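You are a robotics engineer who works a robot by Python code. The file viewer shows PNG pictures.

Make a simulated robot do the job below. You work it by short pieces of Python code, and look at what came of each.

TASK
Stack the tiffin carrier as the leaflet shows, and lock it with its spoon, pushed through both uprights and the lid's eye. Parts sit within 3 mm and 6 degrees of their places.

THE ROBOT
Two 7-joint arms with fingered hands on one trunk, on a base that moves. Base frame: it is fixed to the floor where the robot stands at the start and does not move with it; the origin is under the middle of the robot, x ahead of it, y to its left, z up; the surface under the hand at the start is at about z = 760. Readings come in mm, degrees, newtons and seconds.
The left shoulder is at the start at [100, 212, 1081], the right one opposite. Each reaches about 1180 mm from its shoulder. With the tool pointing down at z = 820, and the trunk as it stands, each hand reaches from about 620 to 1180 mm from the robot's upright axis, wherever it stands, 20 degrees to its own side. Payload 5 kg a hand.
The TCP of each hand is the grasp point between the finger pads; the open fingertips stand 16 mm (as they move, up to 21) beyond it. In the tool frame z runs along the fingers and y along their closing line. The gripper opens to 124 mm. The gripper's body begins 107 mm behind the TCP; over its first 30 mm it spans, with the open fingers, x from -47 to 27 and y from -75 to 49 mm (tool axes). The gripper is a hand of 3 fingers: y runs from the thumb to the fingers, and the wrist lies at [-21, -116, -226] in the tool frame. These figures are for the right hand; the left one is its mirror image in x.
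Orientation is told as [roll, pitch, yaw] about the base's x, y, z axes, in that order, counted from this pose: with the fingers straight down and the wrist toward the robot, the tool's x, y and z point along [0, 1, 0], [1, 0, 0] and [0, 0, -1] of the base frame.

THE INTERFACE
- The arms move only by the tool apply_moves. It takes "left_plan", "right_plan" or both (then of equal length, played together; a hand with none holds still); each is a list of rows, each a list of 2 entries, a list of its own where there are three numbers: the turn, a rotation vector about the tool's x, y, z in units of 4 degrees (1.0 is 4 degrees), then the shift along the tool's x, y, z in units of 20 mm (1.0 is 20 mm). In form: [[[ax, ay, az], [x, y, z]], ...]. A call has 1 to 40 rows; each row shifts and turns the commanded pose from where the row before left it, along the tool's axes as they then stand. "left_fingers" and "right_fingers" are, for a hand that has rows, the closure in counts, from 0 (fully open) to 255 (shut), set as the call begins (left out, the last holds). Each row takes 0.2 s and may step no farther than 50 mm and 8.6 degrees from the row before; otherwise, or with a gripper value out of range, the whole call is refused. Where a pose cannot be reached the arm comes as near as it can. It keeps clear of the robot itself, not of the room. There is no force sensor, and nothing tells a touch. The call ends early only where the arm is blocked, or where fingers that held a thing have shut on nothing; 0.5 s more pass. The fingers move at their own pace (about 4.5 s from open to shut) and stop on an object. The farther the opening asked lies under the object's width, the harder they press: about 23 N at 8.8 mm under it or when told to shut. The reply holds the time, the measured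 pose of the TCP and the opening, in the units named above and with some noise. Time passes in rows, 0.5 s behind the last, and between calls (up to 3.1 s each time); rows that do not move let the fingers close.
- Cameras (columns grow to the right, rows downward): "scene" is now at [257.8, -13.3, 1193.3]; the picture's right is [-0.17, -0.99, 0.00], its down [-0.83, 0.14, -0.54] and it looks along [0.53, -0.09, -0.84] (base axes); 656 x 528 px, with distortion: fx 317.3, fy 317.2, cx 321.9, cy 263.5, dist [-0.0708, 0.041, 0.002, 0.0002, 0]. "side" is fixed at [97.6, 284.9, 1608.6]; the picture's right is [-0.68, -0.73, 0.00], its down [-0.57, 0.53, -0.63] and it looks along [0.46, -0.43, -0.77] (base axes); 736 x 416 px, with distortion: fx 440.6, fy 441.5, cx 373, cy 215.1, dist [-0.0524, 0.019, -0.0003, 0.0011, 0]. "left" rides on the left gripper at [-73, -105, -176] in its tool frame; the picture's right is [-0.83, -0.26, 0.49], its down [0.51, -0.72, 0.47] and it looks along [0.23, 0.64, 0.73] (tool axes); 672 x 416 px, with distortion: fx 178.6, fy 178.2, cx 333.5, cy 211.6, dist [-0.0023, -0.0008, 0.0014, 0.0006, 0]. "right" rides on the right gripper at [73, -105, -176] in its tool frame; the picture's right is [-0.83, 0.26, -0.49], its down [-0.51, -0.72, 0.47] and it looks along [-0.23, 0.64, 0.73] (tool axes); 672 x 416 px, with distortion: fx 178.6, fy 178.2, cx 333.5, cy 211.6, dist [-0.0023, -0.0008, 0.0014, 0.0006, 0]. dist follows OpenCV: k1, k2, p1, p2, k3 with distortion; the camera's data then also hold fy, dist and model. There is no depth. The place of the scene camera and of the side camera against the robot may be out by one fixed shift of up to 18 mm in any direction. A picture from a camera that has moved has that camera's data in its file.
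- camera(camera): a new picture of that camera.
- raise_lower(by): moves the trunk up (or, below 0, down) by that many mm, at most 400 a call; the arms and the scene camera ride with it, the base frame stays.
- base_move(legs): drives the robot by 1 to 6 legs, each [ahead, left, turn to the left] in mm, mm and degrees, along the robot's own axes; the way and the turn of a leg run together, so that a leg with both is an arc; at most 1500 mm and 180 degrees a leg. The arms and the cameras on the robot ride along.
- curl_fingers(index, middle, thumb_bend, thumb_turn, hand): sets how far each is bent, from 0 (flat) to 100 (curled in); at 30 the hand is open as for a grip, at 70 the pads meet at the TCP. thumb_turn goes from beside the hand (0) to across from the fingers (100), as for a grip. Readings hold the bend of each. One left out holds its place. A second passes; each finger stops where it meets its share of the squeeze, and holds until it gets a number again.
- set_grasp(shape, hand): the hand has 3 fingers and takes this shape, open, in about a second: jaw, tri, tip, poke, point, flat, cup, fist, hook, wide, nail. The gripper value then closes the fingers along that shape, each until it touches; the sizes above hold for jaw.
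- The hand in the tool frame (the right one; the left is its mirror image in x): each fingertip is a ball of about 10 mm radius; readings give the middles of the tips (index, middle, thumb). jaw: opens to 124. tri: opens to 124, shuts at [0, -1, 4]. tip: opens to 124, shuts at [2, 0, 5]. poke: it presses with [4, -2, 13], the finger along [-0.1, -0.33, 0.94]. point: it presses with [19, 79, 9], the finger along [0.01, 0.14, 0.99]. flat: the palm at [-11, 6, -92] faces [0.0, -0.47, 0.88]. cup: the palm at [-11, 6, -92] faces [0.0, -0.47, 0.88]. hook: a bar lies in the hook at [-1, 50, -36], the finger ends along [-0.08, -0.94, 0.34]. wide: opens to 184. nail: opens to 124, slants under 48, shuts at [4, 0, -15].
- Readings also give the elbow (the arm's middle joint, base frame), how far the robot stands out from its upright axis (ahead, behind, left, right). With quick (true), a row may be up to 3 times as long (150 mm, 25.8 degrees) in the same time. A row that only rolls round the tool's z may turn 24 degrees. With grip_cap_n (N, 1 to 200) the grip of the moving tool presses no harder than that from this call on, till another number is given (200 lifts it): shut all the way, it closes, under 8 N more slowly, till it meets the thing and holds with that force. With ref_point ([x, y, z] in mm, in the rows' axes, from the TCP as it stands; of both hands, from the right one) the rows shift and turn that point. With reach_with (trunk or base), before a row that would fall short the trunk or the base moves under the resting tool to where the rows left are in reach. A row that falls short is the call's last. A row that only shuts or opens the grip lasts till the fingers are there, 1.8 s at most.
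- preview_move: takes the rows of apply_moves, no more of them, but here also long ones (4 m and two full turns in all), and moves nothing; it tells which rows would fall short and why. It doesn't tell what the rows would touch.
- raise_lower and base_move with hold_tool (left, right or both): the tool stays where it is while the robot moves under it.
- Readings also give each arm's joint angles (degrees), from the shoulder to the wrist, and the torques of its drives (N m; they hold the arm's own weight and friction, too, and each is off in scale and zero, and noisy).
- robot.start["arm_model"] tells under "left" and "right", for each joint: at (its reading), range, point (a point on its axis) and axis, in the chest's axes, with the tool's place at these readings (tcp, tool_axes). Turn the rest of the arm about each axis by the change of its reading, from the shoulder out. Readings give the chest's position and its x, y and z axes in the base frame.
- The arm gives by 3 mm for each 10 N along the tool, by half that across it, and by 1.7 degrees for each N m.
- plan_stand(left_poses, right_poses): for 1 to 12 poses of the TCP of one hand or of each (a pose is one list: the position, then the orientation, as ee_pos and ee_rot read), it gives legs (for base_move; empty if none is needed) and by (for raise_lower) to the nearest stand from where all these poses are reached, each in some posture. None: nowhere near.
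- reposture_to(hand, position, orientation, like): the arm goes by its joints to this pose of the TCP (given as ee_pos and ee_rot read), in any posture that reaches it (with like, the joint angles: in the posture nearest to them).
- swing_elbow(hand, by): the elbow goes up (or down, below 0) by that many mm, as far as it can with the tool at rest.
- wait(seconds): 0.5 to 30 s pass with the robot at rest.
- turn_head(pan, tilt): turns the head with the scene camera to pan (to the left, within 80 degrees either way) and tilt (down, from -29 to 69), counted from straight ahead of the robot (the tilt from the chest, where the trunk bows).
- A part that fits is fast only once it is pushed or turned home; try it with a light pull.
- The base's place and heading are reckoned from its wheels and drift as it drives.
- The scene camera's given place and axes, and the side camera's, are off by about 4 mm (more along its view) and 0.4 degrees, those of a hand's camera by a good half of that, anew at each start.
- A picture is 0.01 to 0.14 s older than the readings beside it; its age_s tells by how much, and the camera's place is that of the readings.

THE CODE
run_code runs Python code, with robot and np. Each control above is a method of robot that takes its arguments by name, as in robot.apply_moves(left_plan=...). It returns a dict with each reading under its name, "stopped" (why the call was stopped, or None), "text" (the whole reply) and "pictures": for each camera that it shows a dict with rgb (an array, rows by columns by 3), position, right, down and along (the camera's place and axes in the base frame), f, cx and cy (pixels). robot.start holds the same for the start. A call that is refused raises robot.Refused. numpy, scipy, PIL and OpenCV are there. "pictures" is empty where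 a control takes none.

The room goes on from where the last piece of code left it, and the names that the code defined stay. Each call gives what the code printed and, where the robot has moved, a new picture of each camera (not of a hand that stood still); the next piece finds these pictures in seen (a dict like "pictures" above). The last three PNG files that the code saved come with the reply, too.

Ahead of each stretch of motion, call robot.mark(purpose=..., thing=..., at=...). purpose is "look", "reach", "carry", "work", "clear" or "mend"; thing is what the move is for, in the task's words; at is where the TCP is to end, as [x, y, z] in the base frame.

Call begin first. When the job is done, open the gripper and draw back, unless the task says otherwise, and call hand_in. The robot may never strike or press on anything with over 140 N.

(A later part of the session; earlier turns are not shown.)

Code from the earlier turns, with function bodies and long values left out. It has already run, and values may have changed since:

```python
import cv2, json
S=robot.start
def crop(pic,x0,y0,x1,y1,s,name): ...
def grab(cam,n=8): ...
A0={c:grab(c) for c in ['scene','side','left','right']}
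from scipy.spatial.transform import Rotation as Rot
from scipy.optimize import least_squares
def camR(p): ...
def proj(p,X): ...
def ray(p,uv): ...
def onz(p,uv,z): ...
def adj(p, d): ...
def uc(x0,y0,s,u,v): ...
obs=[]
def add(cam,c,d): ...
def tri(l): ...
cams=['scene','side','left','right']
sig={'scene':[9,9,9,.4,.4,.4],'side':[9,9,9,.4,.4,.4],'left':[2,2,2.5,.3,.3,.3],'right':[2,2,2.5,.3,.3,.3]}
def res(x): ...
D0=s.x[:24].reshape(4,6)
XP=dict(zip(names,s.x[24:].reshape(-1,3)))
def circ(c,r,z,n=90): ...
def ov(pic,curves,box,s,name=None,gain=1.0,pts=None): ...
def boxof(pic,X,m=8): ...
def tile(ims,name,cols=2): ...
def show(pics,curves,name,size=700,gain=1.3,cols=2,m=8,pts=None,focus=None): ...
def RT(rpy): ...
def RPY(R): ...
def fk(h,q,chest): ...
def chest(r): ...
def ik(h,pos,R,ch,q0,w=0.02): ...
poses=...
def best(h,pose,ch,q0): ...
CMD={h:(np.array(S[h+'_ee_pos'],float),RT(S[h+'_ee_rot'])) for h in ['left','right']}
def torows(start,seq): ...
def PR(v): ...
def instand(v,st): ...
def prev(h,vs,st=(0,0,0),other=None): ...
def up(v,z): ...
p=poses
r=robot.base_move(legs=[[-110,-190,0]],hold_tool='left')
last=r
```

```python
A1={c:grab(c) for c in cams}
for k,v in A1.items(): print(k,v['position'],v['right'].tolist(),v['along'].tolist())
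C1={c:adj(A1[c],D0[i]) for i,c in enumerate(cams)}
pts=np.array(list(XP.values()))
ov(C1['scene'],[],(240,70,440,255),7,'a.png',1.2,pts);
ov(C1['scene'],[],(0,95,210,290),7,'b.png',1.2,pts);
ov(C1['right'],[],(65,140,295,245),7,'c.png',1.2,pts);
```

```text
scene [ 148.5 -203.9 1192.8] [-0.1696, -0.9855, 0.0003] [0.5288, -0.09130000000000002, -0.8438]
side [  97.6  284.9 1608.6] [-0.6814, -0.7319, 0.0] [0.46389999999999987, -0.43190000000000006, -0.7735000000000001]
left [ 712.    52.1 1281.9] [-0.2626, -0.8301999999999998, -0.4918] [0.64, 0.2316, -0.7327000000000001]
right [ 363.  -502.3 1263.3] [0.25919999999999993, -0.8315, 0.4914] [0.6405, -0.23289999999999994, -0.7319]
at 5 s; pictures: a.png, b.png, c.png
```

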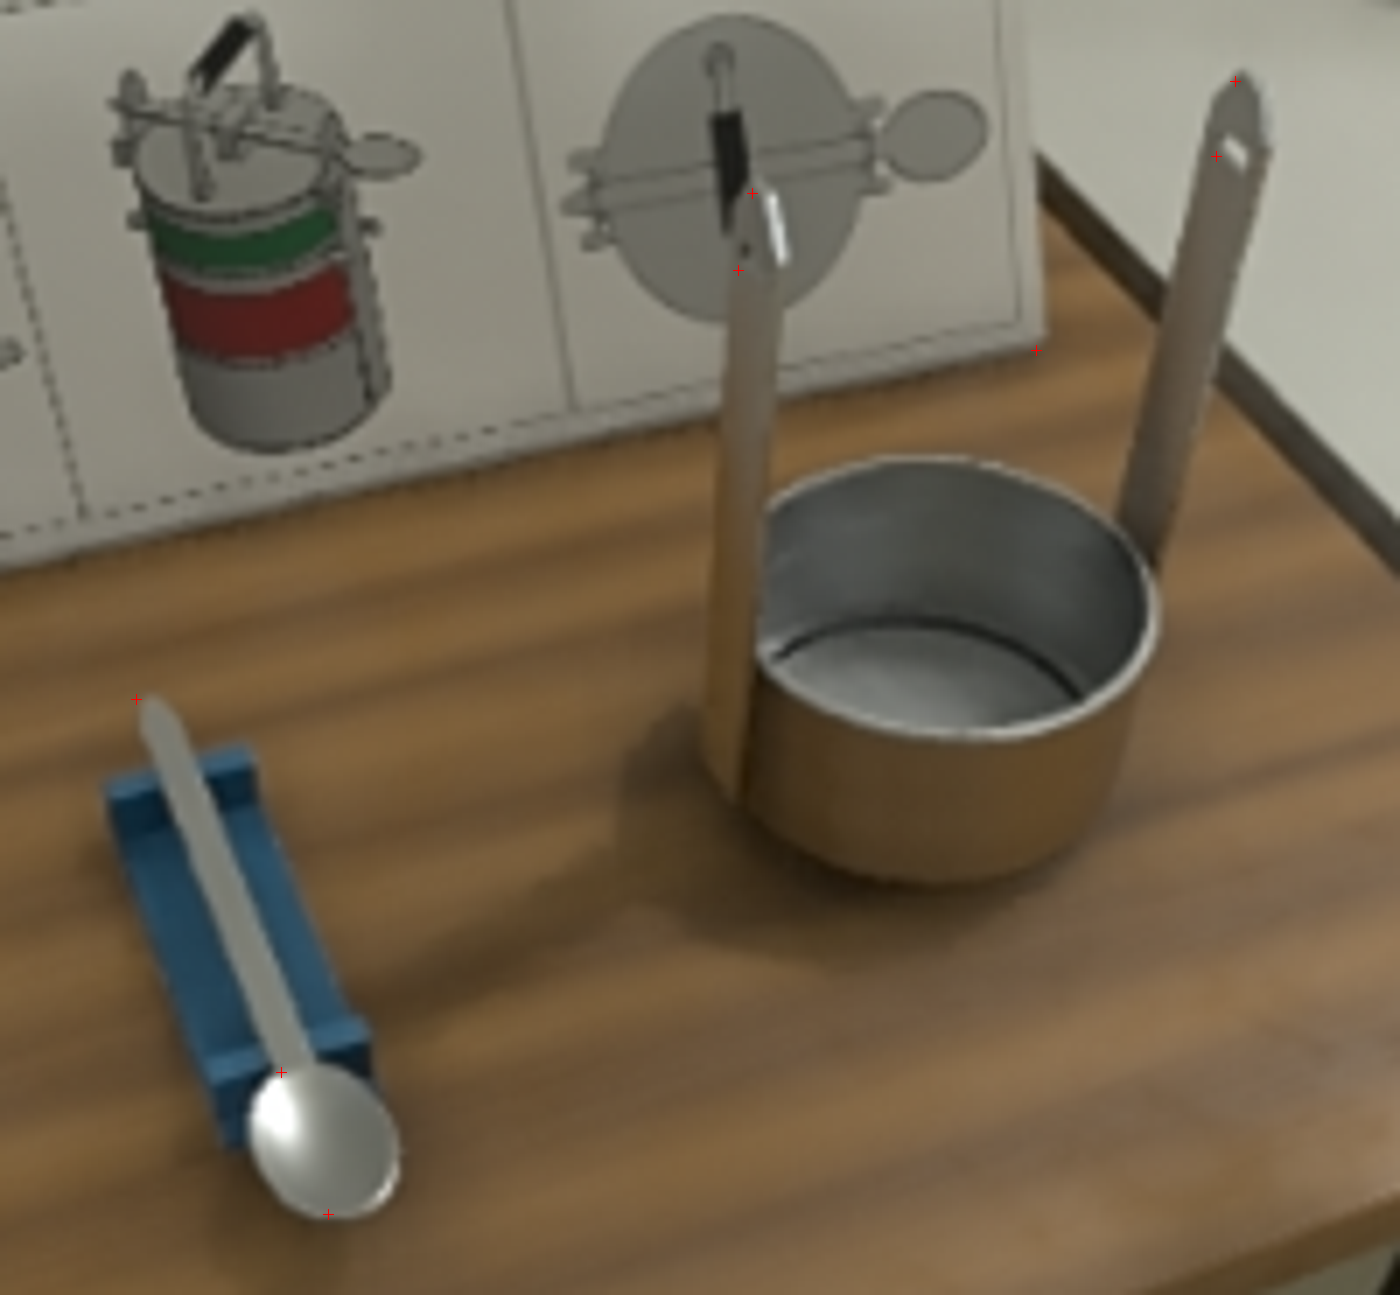

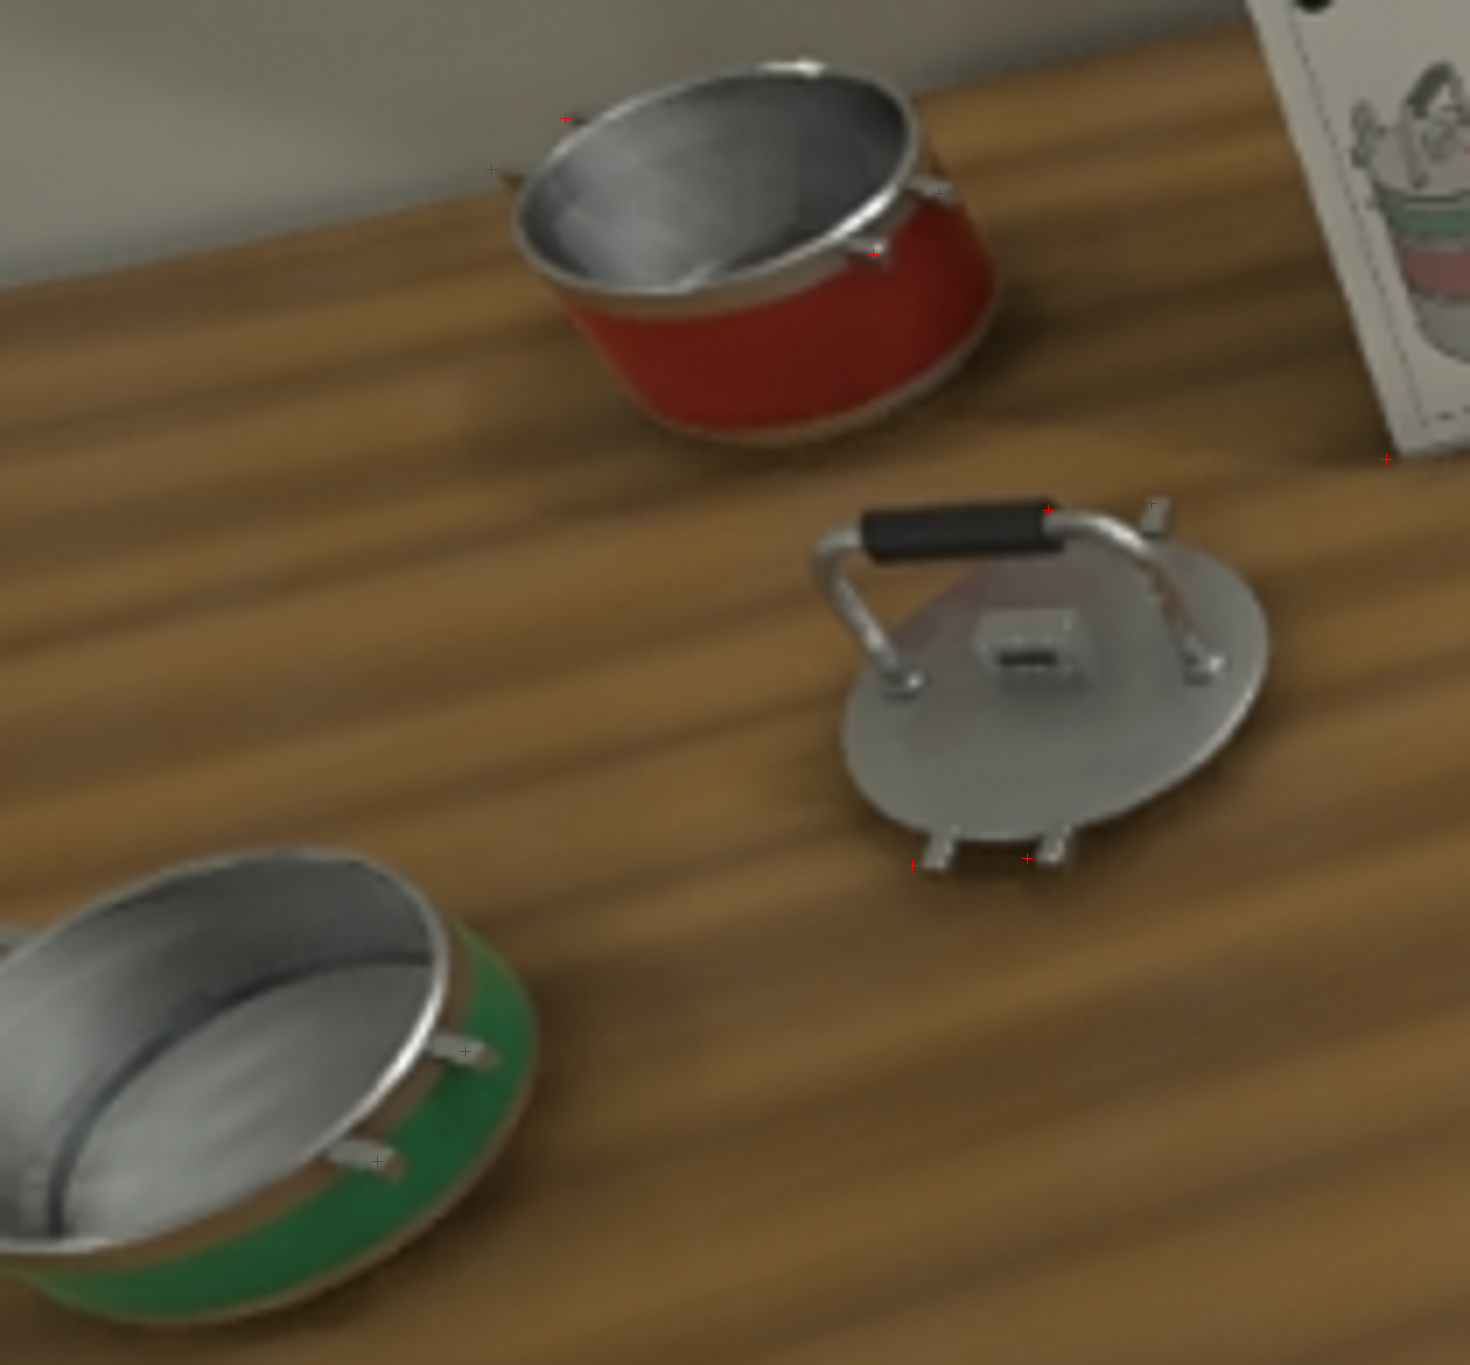

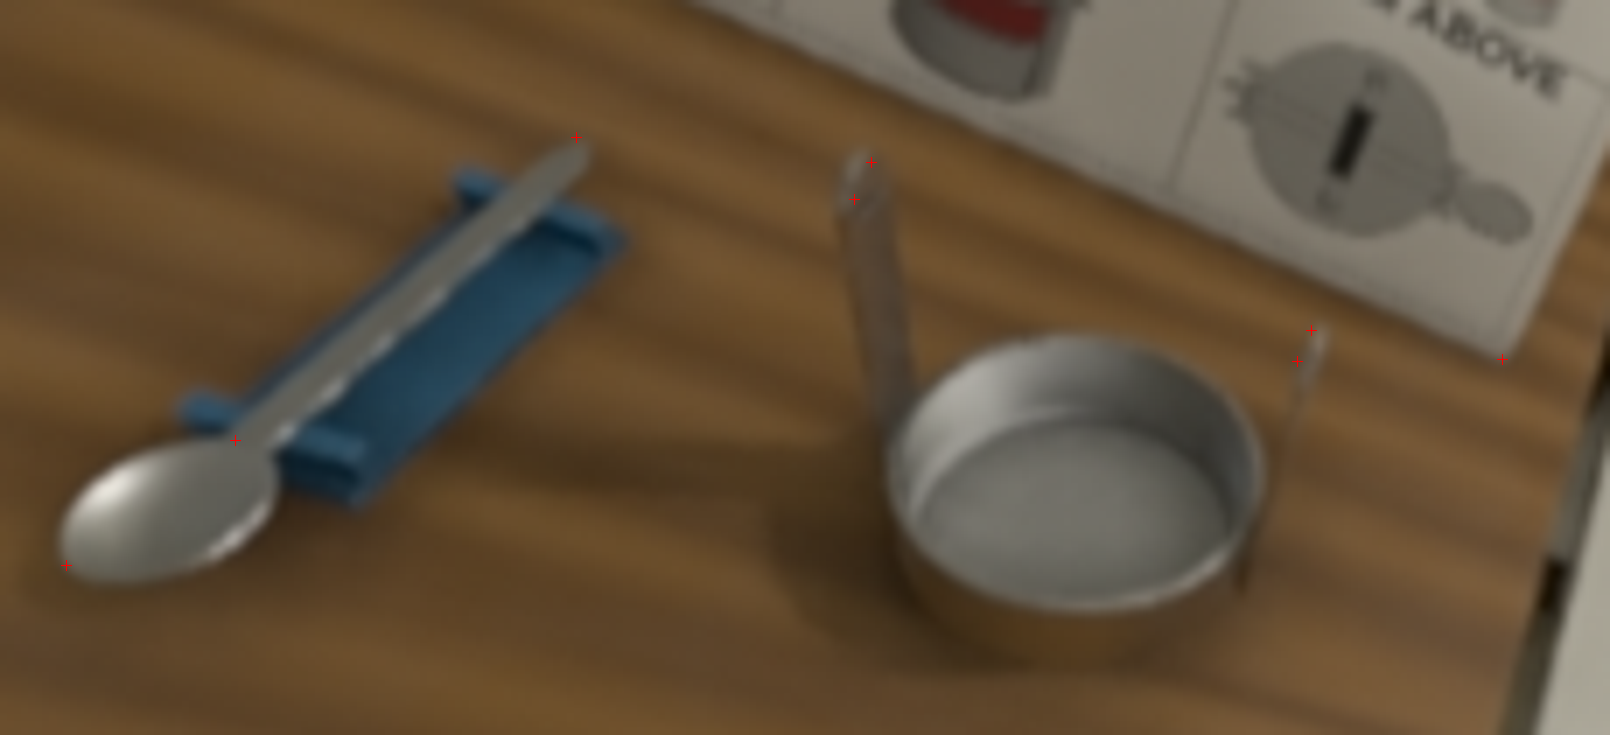

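```python
V={}
for c in cams: V[c+'0']=dict(pic=A0[c],cam=c,ep=0 if c!='side' else 1)
for c in ['scene','left','right']: V[c+'1']=dict(pic=A1[c],cam=c,ep=1)
OB=[(c+'0',k,uv,.45) for c,k,uv in obs]
def addv(v,c,d,s=.45):
    for k,(u,w) in d.items(): OB.append((v,k,uc(*c,u,w),s))
addv('scene1',(240,70,7),dict(Uf=(1247,74),Hf=(1237,152),Un=(762,184),Stip=(150,697),Sneck=(298,1066),Send=(345,1215),leafR=(1047,345)))
addv('scene1',(0,95,7),dict(Rlf=(570,120),Rln=(500,176),Rrf=(950,192),Rrn=(882,252),leafL=(1403,460),Lfr=(1160,500),Lnl=(934,864),Lnr=(1051,857),Grf=(484,1053),Grn=(393,1163)))
addv('right1',(65,140,7),dict(Stip=(586,143),Sneck=(245,443),Send=(75,568),Un=(866,155),Uf=(1319,335),leafR=(1503,360)))
# left0 -> left1 by local patch alignment
def gray(p): return np.asarray(p['rgb']).mean(2).astype(np.float32)
def track(pa,pb,uv,uv0=None,w=13):
    a=np.clip(gray(pa)*1.5,0,255).astype(np.uint8);b=np.clip(gray(pb)*1.5*gray(pa).mean()/gray(pb).mean(),0,255).astype(np.uint8)
    u=np.array(uv,np.float32).reshape(-1,1,2);u0=u.copy() if uv0 is None else np.array(uv0,np.float32).reshape(-1,1,2)
    n,st,er=cv2.calcOpticalFlowPyrLK(a,b,u,u0,winSize=(w,w),maxLevel=1,flags=cv2.OPTFLOW_USE_INITIAL_FLOW,criteria=(3,50,.001));return n.reshape(-1,2)
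for v,k,uv,s_ in list(OB):
    if v=='left0':
        n=track(A0['left'],A1['left'],uv)[0];print(k,n-uv);OB.append(('left1',k,tuple(n),s_))
from scipy.sparse import lil_matrix
MD={c:D0[i].copy() for i,c in enumerate(cams)}
def epoch(p,e):
    q=dict(p);Rz=Rot.from_euler('z',e[2],degrees=True).as_matrix();q['position']=Rz@p['position']+[e[0],e[1],0]
    for k in ['right','down','along']: q[k]=Rz@p[k]
    return q
def BA(verbose=True):
    global XP,MD,CV,EP
    vs=list(V);cnt={}
    for o in OB: cnt[o[1]]=cnt.get(o[1],0)+1
    ns=sorted(k for k in cnt if cnt[k]>1);ix={n:i for i,n in enumerate(ns)}
    X0=np.array([XP[n] if n in XP else tri([(adj(V[v]['pic'],MD[V[v]['cam']]),uv) for v,k,uv,_ in OB if k==n]) for n in ns])
    G={v:[o for o in OB if o[0]==v and o[1] in ix] for v in vs}
    GI={v:(np.array([ix[o[1]] for o in g],int),np.array([o[2] for o in g]),np.array([o[3] for o in g])) for v,g in G.items() if g}
    nv=len(vs)
    def cv_(x):
        D=x[:24].reshape(4,6);N=x[27:27+6*nv].reshape(nv,6);C={}
        for j,v in enumerate(vs):
            q=adj(V[v]['pic'],D[cams.index(V[v]['cam'])]+N[j]);C[v]=epoch(q,x[24:27]) if V[v]['ep']==0 else q
        return C
    def f(x):
        C=cv_(x);X=x[27+6*nv:].reshape(-1,3)
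        r=[((proj(C[v],X[i])-uv)/s[:,None]).ravel() for v,(i,uv,s) in GI.items()]
        return np.r_[np.concatenate(r),np.ravel([x[6*i:6*i+6]/sig[c] for i,c in enumerate(cams)]),x[24:27]/[4,4,.4],(x[27:27+6*nv].reshape(nv,6)/[.4,.4,.4,.08,.08,.08]).ravel()]
    s=least_squares(f,np.r_[np.ravel([MD[c] for c in cams]),np.zeros(3+6*nv),X0.ravel()],loss='soft_l1',f_scale=1.5,max_nfev=25)
    CV=cv_(s.x);MD={c:s.x[6*i:6*i+6] for i,c in enumerate(cams)};EP=s.x[24:27];XP=dict(zip(ns,s.x[27+6*nv:].reshape(-1,3)))
    if verbose:
        print(MD,EP)
        print({v:round(float(np.sqrt(np.mean((proj(CV[v],np.array([XP[ns[j]] for j in i]))-uv)**2))),2) for v,(i,uv,s_) in GI.items()})
        for n in ns:
            if n[0]!='_': print(n,XP[n],end='; ')
        print()
BA()
# leaflet rectification
TL=tri([(CV['right0'],(196,56)),(CV['left0'],(448,202)),(CV['side0'],(241,108))])
lo=XP['leafL'];lu=XP['leafR']-lo;LW=np.linalg.norm(lu);lu=lu/LW;lv=TL-lo;lv-=lu*(lv@lu);LH=np.linalg.norm(lv);lv/=LH;print(LW,LH)
def rect(p,o,u,v,W,H,res=1.,color=False):
    gu,gv=np.meshgrid(np.arange(int(W/res))*res,np.arange(int(H/res))*res);X=o+gu.reshape(-1,1)*u+gv.reshape(-1,1)*v
    m=proj(p,X).astype(np.float32).reshape(gu.shape+(2,));src=np.asarray(p['rgb']).astype(np.float32) if color else gray(p)
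    return cv2.remap(src,m[...,0],m[...,1],cv2.INTER_CUBIC)
LO=lo+lv*LH
tile([np.clip(rect(CV[v],LO,lu,-lv,LW,LH,color=True)*1.4,0,255).astype(np.uint8) for v in V],'a.png',3)
```

```text
Rlf [-0.46  0.47]
Rln [-0.27  0.53]
Rrf [-0.51  0.58]
Rrn [-0.41  0.53]
Lfl [-0.5   0.44]
Lfr [-0.67  0.25]
leafL [-0.8   0.31]
{'scene': array([-5.03,  8.2 ,  3.05, -0.26,  0.02,  0.72]), 'side': array([-1.49,  1.6 ,  4.23, -0.1 , -0.03,  0.18]), 'left': array([-0.2 ,  1.22,  1.97, -0.07, -0.21,  0.02]), 'right': array([ 2.58, -0.29, -1.56,  0.03,  0.23, -0.1 ])} [ 0.71 -2.95  0.14]
{'scene0': 0.24, 'side0': 0.29, 'left0': 0.11, 'right0': 0.28, 'scene1': 0.29, 'left1': 0.12, 'right1': 0.25}
Glf [544.59 257.72 802.14]; Gln [517.54 269.45 803.93]; Grf [487.86 138.41 802.93]; Grn [461.8  151.31 801.92]; Hf [ 594.14 -426.96  920.11]; Hn [ 568.97 -311.44  920.3 ]; Lfl [678.33  46.09 776.38]; Lfr [675.14  17.36 776.97]; Lnl [547.26  61.5  779.5 ]; Lnr [543.57  33.09 779.65]; Rlf [828.8  184.42 820.47]; Rln [802.76 197.56 821.73]; Rrf [766.11  67.51 821.11]; Rrn [740.59  81.56 821.11]; Send [ 437.09 -197.13  789.07]; Sneck [ 482.28 -191.47  786.44]; Stip [ 615.97 -166.98  786.82]; Uf [ 595.08 -426.66  936.71]; Un [ 570.81 -312.64  936.89]; leafL [689.97 -45.39 768.77]; leafR [ 755.29 -459.84  765.76]; 
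419.57442046118655 303.5661217989121
at 5 s; pictures: a.png
```

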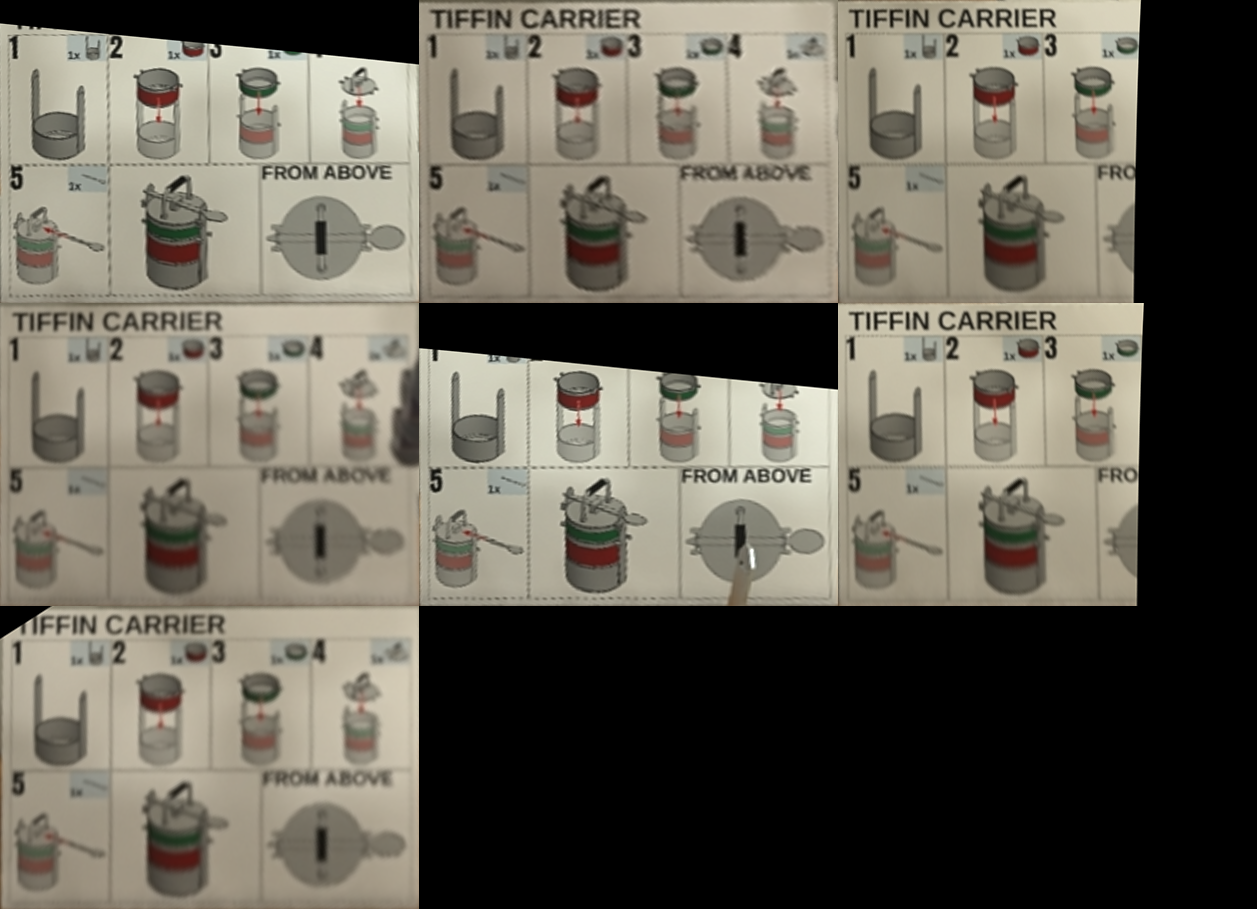

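```python
REF=rect(CV['side0'],LO,lu,-lv,LW,LH)
FE=[(30,22),(110,20),(195,20),(55,130),(158,92),(258,88),(258,130),(358,120),(358,80),(22,180),(40,230),(175,200),(175,258),(280,175),(370,175),(385,240),(275,240),(90,245),(115,48),(215,48)]
def leafobs(v,p,thr=.9):
    I=rect(p,LO,lu,-lv,LW,LH);n=0;w=15;m=7
    I=cv2.GaussianBlur(np.pad(I,m+w),(0,0),1.2);Rf=cv2.GaussianBlur(np.pad(REF,m+w),(0,0),.8)
    for j,(a,b) in enumerate(FE):
        if ((LO+a*lu-b*lv)-p['position'])@p['along']<50: continue
        A,B=a+m+w,b+m+w
        T=Rf[B-w:B+w+1,A-w:A+w+1];Sx=I[B-w-m:B+w+m+1,A-w-m:A+w+m+1]
        if Sx[m-2:-m+2,m-2:-m+2].min()<3: continue
        c=cv2.matchTemplate(Sx,T,cv2.TM_CCOEFF_NORMED);y,x=np.unravel_index(c.argmax(),c.shape)
        if c.max()<thr or min(x,y)==0 or max(x,y)==2*m: continue
        dx=.5*(c[y,x-1]-c[y,x+1])/(c[y,x-1]-2*c[y,x]+c[y,x+1]);dy=.5*(c[y-1,x]-c[y+1,x])/(c[y-1,x]-2*c[y,x]+c[y+1,x])
        OB.append((v,'_%d'%j,tuple(proj(p,LO+(a+x+dx-m)*lu-(b+y+dy-m)*lv)[0]),.2));n+=1
    return n
print({v:leafobs(v,CV[v]) for v in V}); BA()
def lugpose(a,b,c,d):
    A=(XP[a]+XP[b])/2;B=(XP[c]+XP[d])/2;return (A+B)/2,np.degrees(np.arctan2(*(A-B)[1::-1])),np.linalg.norm(A-B)
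print(lugpose('Rlf','Rln','Rrf','Rrn'),lugpose('Glf','Gln','Grf','Grn'),lugpose('Lfl','Lfr','Lnl','Lnr'),lugpose('Un','Hn','Uf','Hf'))
from scipy.interpolate import PchipInterpolator
def path(h,ways,v=35,w=6.5,nmin=2,n=None):
    p0,Ra=CMD[h];W=np.array([np.r_[p0,RPY(Ra)]]+[np.array(x,float) for x in ways])
    d=np.maximum(np.linalg.norm(np.diff(W[:,:3],axis=0),axis=1)/v,np.linalg.norm(np.diff(W[:,3:],axis=0),axis=1)/w)+1e-6
    s=np.r_[0,np.cumsum(d)];F=PchipInterpolator(s,W)
    if n is None: n=max(nmin,int(np.ceil(s[-1]*1.3)))
    t=np.arange(1,n+1)/n;t=.5*t+.5*(3*t*t-2*t**3)
    return [PR(x) for x in F(t*s[-1])]
def brief(r,hs):
    print('stopped',r['stopped'],'t',r['clock'])
    for h in hs: print(h,r[h+'_ee_pos'],r[h+'_ee_rot'],'w',r[h+'_gripper_width'],'tips',r[h+'_fingertips'],'\n  q',r[h+'_joint angles'],'tq',r[h+'_joint torques'],'elb',r[h+'_elbow'],'chest',r['chest position'])
def play(seqs,**kw):
    global last
    for h,s in seqs.items(): kw[h+'_plan']=torows(CMD[h],s)
    r=robot.apply_moves(**kw);last=r
    for h,s in seqs.items(): CMD[h]=s[-1]
    brief(r,seqs)
    if r['stopped']: print(r['text'])
    return r
def go(h,ways,v=35,w=6.5,nmin=2,**kw): return play({h:path(h,ways,v,w,nmin)},**kw)
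for h in CMD: CMD[h]=(np.array(last[h+'_ee_pos'],float),RT(last[h+'_ee_rot']))
cR,aR,_=lugpose('Rlf','Rln','Rrf','Rrn')
robot.mark(purpose='reach',thing='red tin',at=[cR[0],cR[1],805])
r=go('left',[[cR[0],cR[1],865,0,0,aR-90]])
```

```text
{'scene0': 15, 'side0': 20, 'left0': 16, 'right0': 20, 'scene1': 14, 'left1': 16, 'right1': 18}
{'scene': array([-3.57,  8.76,  2.04, -0.39,  0.11,  0.56]), 'side': array([-3.18,  5.27,  1.45,  0.04,  0.16,  0.12]), 'left': array([-2.03,  0.85,  2.18, -0.08,  0.11,  0.  ]), 'right': array([ 4.13,  1.21, -0.57,  0.02,  0.16, -0.2 ])} [ 0.72 -1.78  0.04]
{'scene0': 0.2, 'side0': 0.22, 'left0': 0.09, 'right0': 0.22, 'scene1': 0.24, 'left1': 0.09, 'right1': 0.17}
Glf [543.78 257.94 799.06]; Gln [516.61 269.77 800.89]; Grf [487.07 138.18 799.6 ]; Grn [460.9  151.19 798.54]; Hf [ 592.61 -428.82  920.05]; Hn [ 567.39 -313.08  919.97]; Lfl [677.64  45.08 773.74]; Lfr [674.32  16.18 774.39]; Lnl [546.51  60.68 776.53]; Lnr [542.78  32.08 776.79]; Rlf [829.67 184.35 816.64]; Rln [803.46 197.51 818.17]; Rrf [766.25  66.69 818.01]; Rrn [740.61  80.86 818.01]; Send [ 435.64 -199.2   787.71]; Sneck [ 480.89 -193.44  785.01]; Stip [ 614.72 -168.77  785.33]; Uf [ 593.64 -428.5   936.66]; Un [ 569.58 -314.46  936.39]; leafL [689.   -46.97 766.52]; leafR [ 753.24 -461.64  765.72]; 
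(array([785.  , 132.35, 817.7 ]), np.float64(61.68111227406336), np.float64(133.08088146745948)) (array([502.09, 204.27, 799.52]), np.float64(64.74848581495206), np.float64(131.76682006612245)) (array([610.31,  38.5 , 775.36]), np.float64(-6.838881937424713), np.float64(132.30073045233718)) (array([ 580.8 , -371.22,  928.27]), np.float64(102.10497719964837), np.float64(117.50609306200144))
stopped None t 7.3
left [783.9, 132.0, 865.4] [0.2, -0.3, -28.4] w 123.7 tips [[-8.7, 70.7, 3.9], [16.5, 71.4, 5.6], [0.2, -71.1, 2.1]] 
  q [90.4, 40.3, -27.8, 85.7, 60.1, -83.2, -6.6] tq [46.63, 13.94, 18.71, 7.32, 0.55, 0.96, -0.1] elb [313.1, 319.6, 887.8] chest [-26.1, -191.0, 1092.4]
at 7 s; pictures: scene, left, side
```

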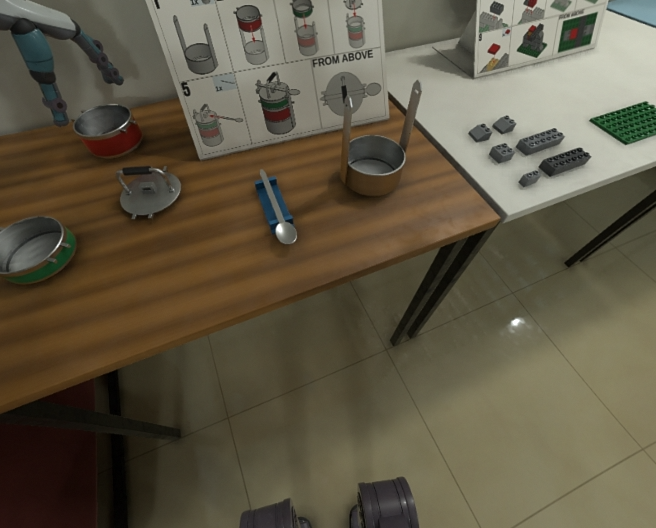

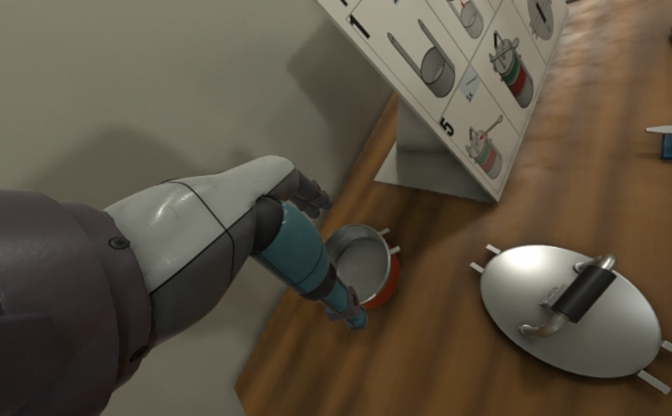

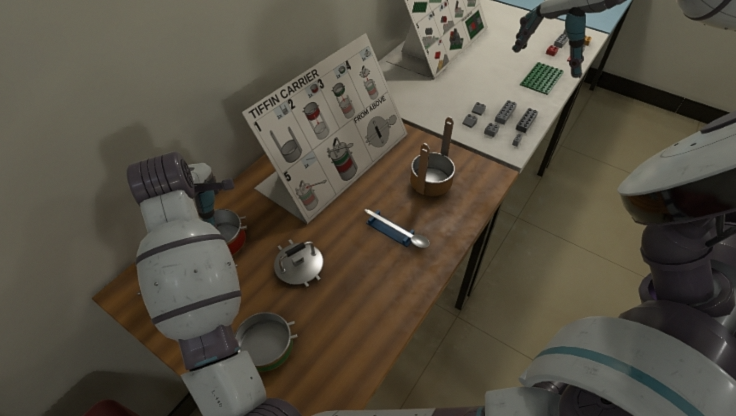

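```python
def view(name,cam,n=6,leaf=True):
    p=grab(cam,n);V[name]=dict(pic=p,cam=cam,ep=1);CV[name]=adj(p,MD[cam])
    if leaf: print('leaf pts',leafobs(name,CV[name]))
    return CV[name]
def allpts(): return np.array([XP[k] for k in XP if k[0]!='_'])
p=view('left2','left')
ov(p,[circ(cR,53.5,820)],(290,170,420,340),7,'a.png',1.3,allpts());
ov(p,[],(460,180,672,400),6,'b.png',1.3,allpts());
sc=adj(grab('scene'),MD['scene'])
def tool(h,r=None):
    r=r or last; return np.array(r[h+'_ee_pos']),RT(r[h+'_ee_rot'])
def tips(h,r=None):
    r=r or last;P_,R_=tool(h,r);return P_+np.array(r[h+'_fingertips'])@R_.T
ov(sc,[],(0,0,170,170),7,'c.png',1.3,tips('left'));
```

```text
leaf pts 6
at 7 s; pictures: a.png, b.png, c.png
```

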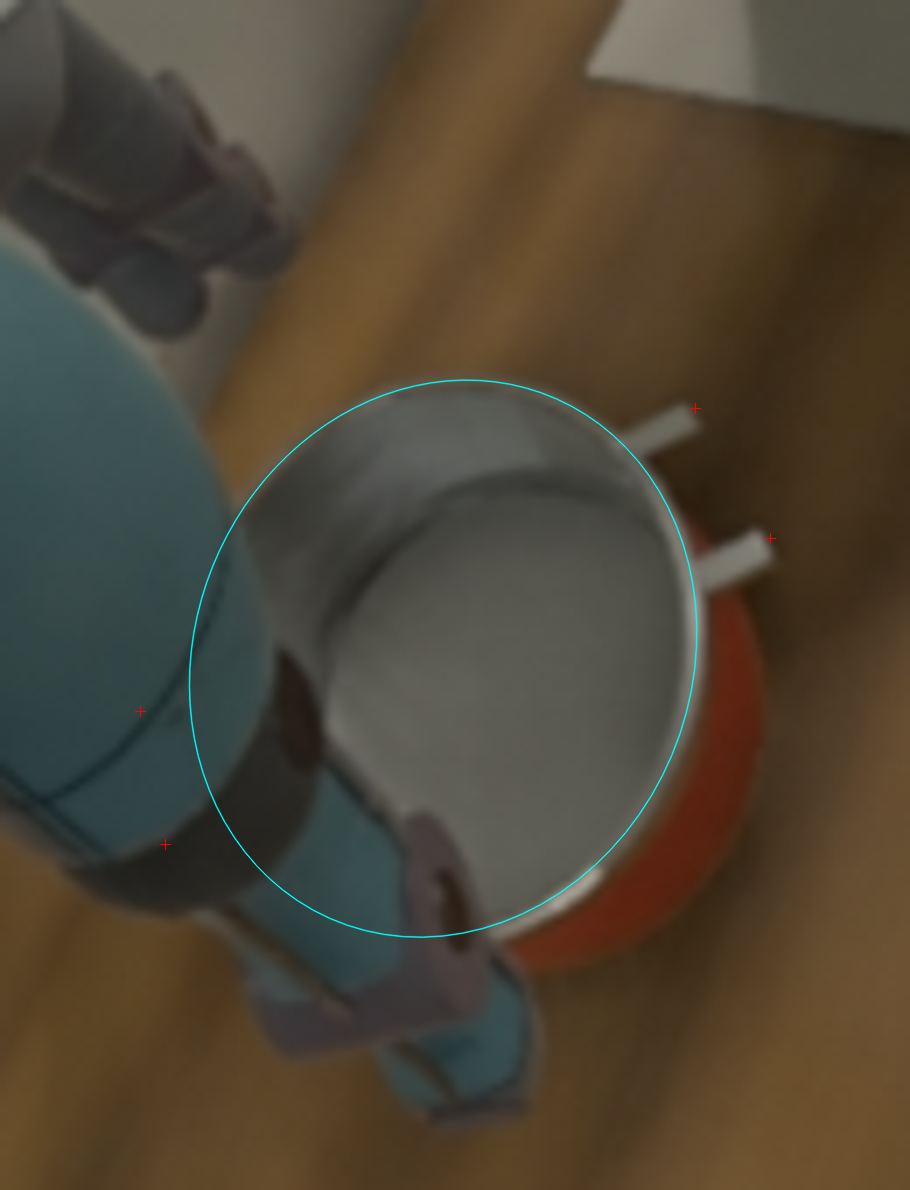

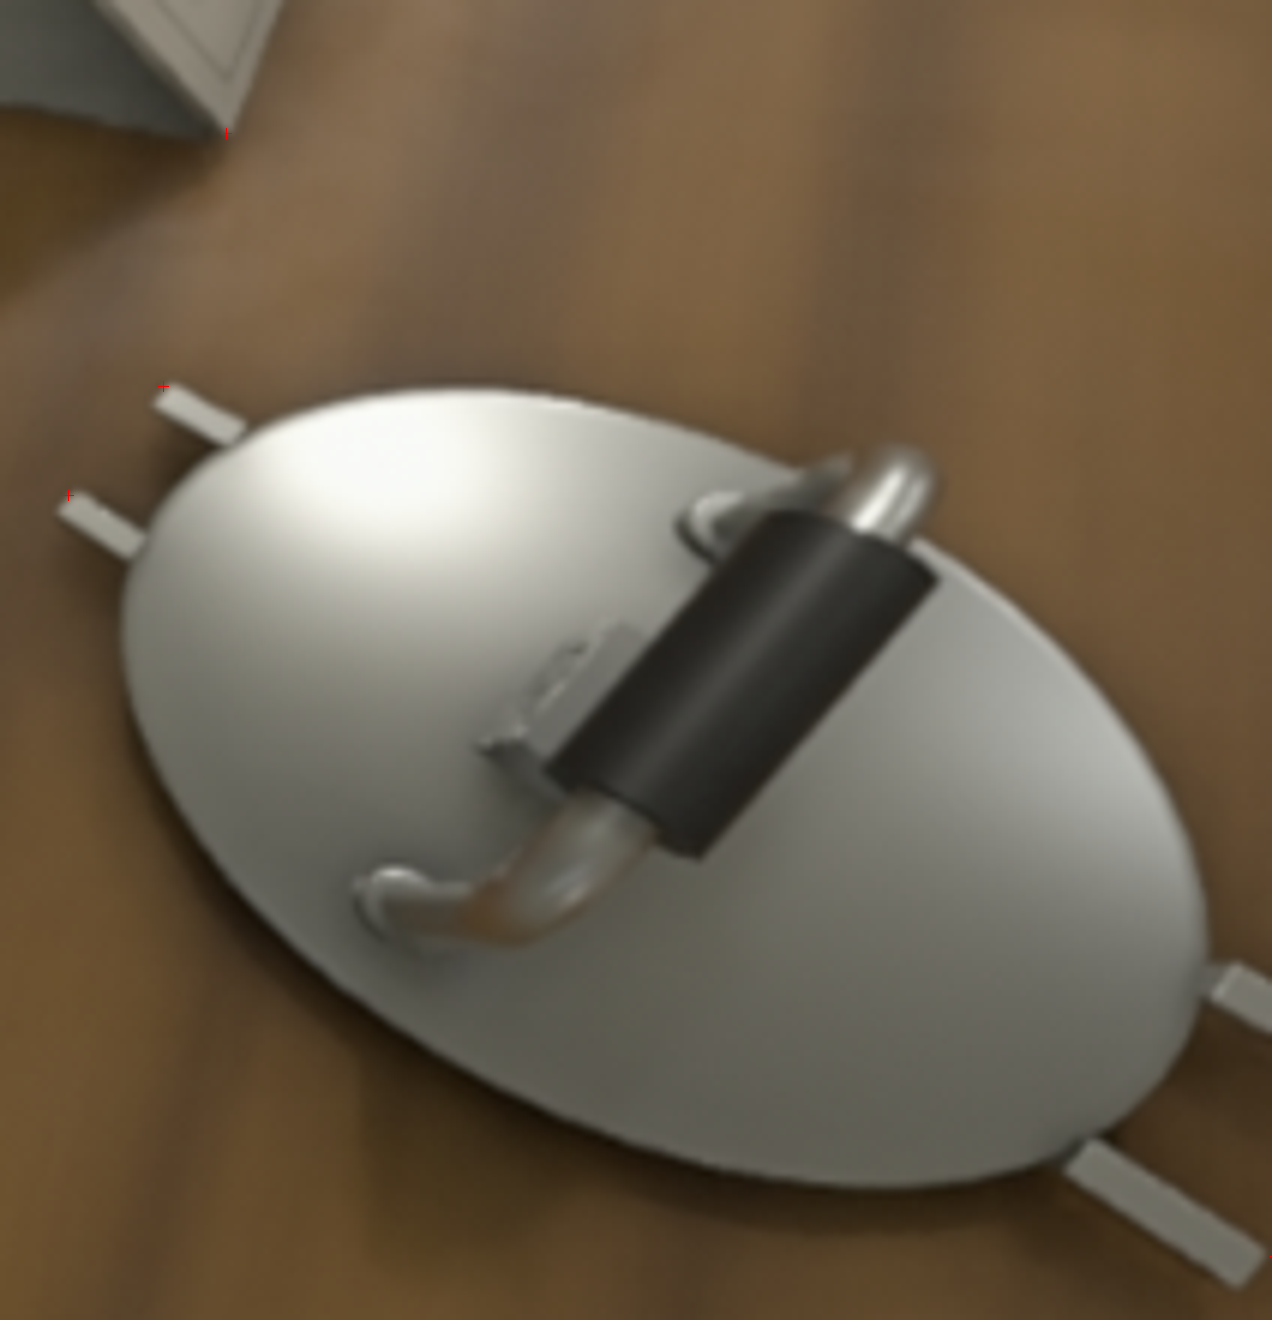

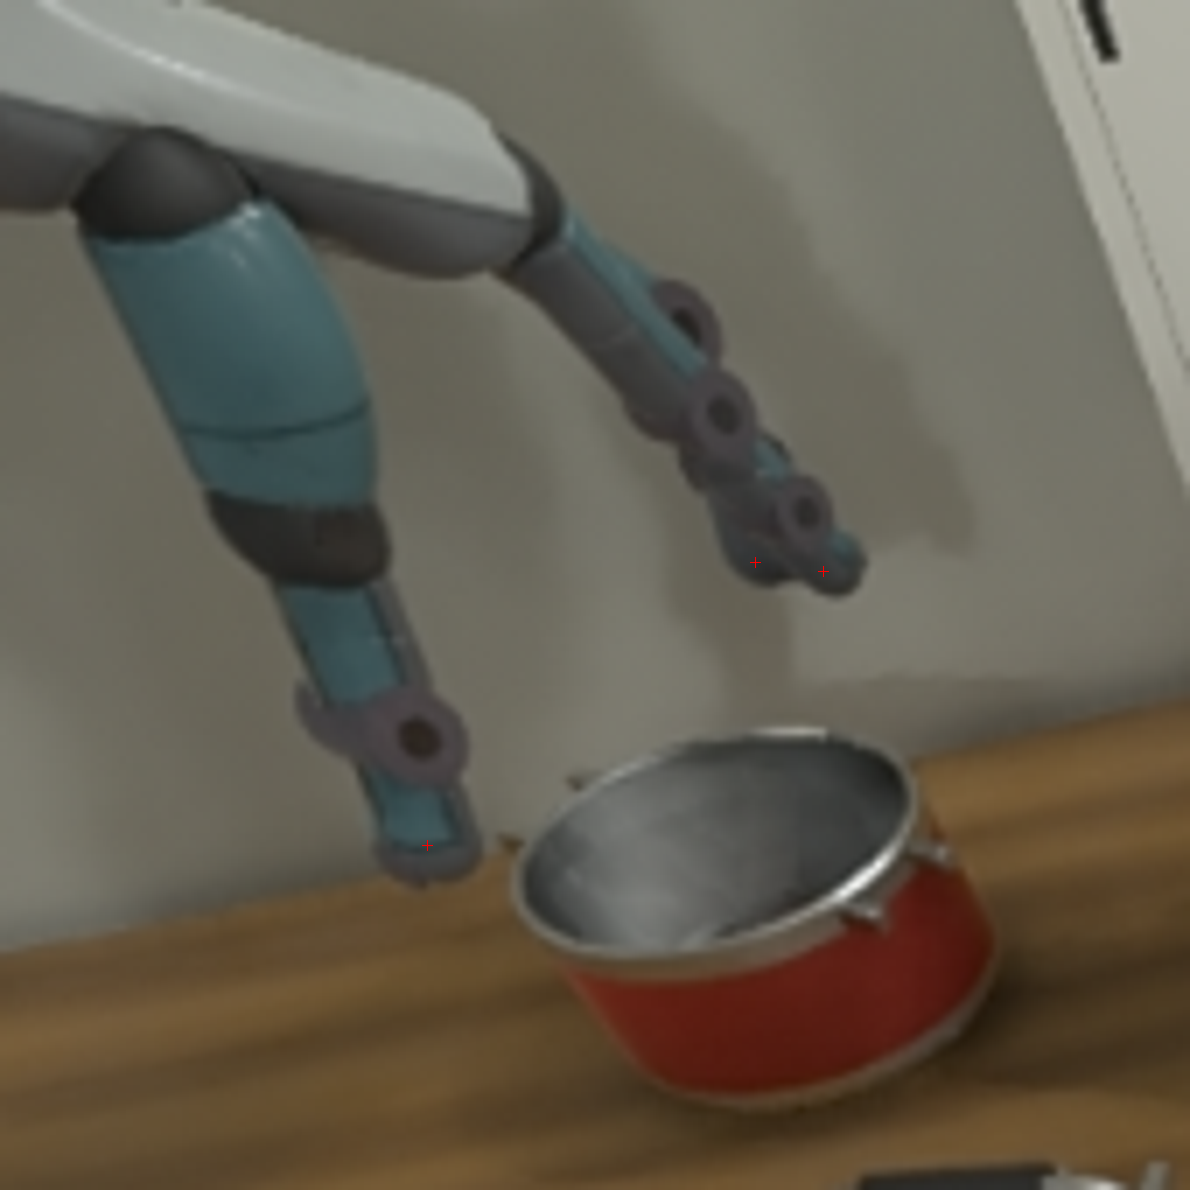

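```python
addv('left2',(290,170,7),dict(Rrf=(695,414),Rrn=(767,542)))
addv('left2',(460,180,6),dict(Lfl=(69,501),Lfr=(163,393),Lnl=(1252,1271),leafL=(229,138)))
BA()
cR,aR,_=lugpose('Rlf','Rln','Rrf','Rrn');print(cR,aR)
yawR=aR-90
gR=np.r_[cR[:2],cR[2]+2-10]-RT([0,0,yawR])@[2,0,0]
robot.mark(purpose='reach',thing='red tin',at=list(gR))
r=robot.swing_elbow(hand='left',by=70);last=r;brief(r,['left'])
r=go('left',[[*gR,0,0,yawR]],v=18)
p=view('left3','left')
ov(p,[circ(cR,53.5,cR[2]+2)],(280,160,430,340),7,'a.png',1.3,np.vstack([allpts(),tips('left')]));
sc=adj(grab('scene'),MD['scene'])
ov(sc,[],(0,20,170,190),7,'c.png',1.3,tips('left'));
```

```text
{'scene': array([-4.45,  8.58,  2.43, -0.44,  0.11,  0.6 ]), 'side': array([-5.34,  5.06,  0.58, -0.01,  0.2 ,  0.16]), 'left': array([-2.78, -0.15,  3.77, -0.2 ,  0.12,  0.05]), 'right': array([ 4.07,  0.88,  0.33, -0.02,  0.12, -0.16])} [ 0.97 -1.16  0.  ]
{'scene0': 0.22, 'side0': 0.21, 'left0': 0.1, 'right0': 0.23, 'scene1': 0.26, 'left1': 0.1, 'right1': 0.18, 'left2': 0.13}
Glf [545.09 259.63 797.95]; Gln [517.87 271.52 799.82]; Grf [488.16 139.7  798.45]; Grn [461.96 152.77 797.41]; Hf [ 593.37 -428.51  918.84]; Hn [ 568.23 -312.55  918.81]; Lfl [678.72  46.1  772.69]; Lfr [675.46  17.27 773.11]; Lnl [548.09  62.86 774.38]; Lnr [543.83  33.36 775.53]; Rlf [831.31 185.56 815.37]; Rln [805.06 198.77 816.94]; Rrf [767.6   67.73 816.76]; Rrn [742.15  81.9  816.86]; Send [ 436.27 -198.3   786.47]; Sneck [ 481.61 -192.56  783.71]; Stip [ 615.7  -167.96  783.95]; Uf [ 594.46 -428.26  935.44]; Un [ 570.51 -314.    935.22]; leafL [690.01 -46.07 765.35]; leafR [ 754.1  -461.44  764.1 ]; 
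[786.53 133.49 816.48] 61.65429689959257
stopped None t 8.6
left [784.1, 131.8, 865.2] [0.2, -0.2, -28.3] w 123.5 tips [[-8.7, 70.7, 3.9], [16.5, 71.4, 5.6], [0.2, -71.1, 2.1]] 
  q [100.9, 49.7, -49.2, 85.6, 71.9, -71.4, -1.2] tq [45.1, 11.12, 24.05, 4.78, 0.25, 1.17, 0.19] elb [298.6, 366.9, 959.7] chest [-26.0, -191.1, 1092.7]
stopped None t 10.0
left [785.0, 131.6, 807.1] [0.2, -0.2, -28.3] w 123.5 tips [[-8.7, 70.7, 3.9], [16.5, 71.4, 5.6], [0.2, -71.1, 2.1]] 
  q [96.5, 49.4, -49.3, 85.1, 70.2, -67.2, -2.2] tq [43.89, 11.51, 24.55, 6.7, 0.17, 1.16, 0.01] elb [291.8, 366.9, 936.2] chest [-26.1, -190.9, 1092.7]
leaf pts 4
at 10 s; pictures: scene, left, side, a.png, c.png
```

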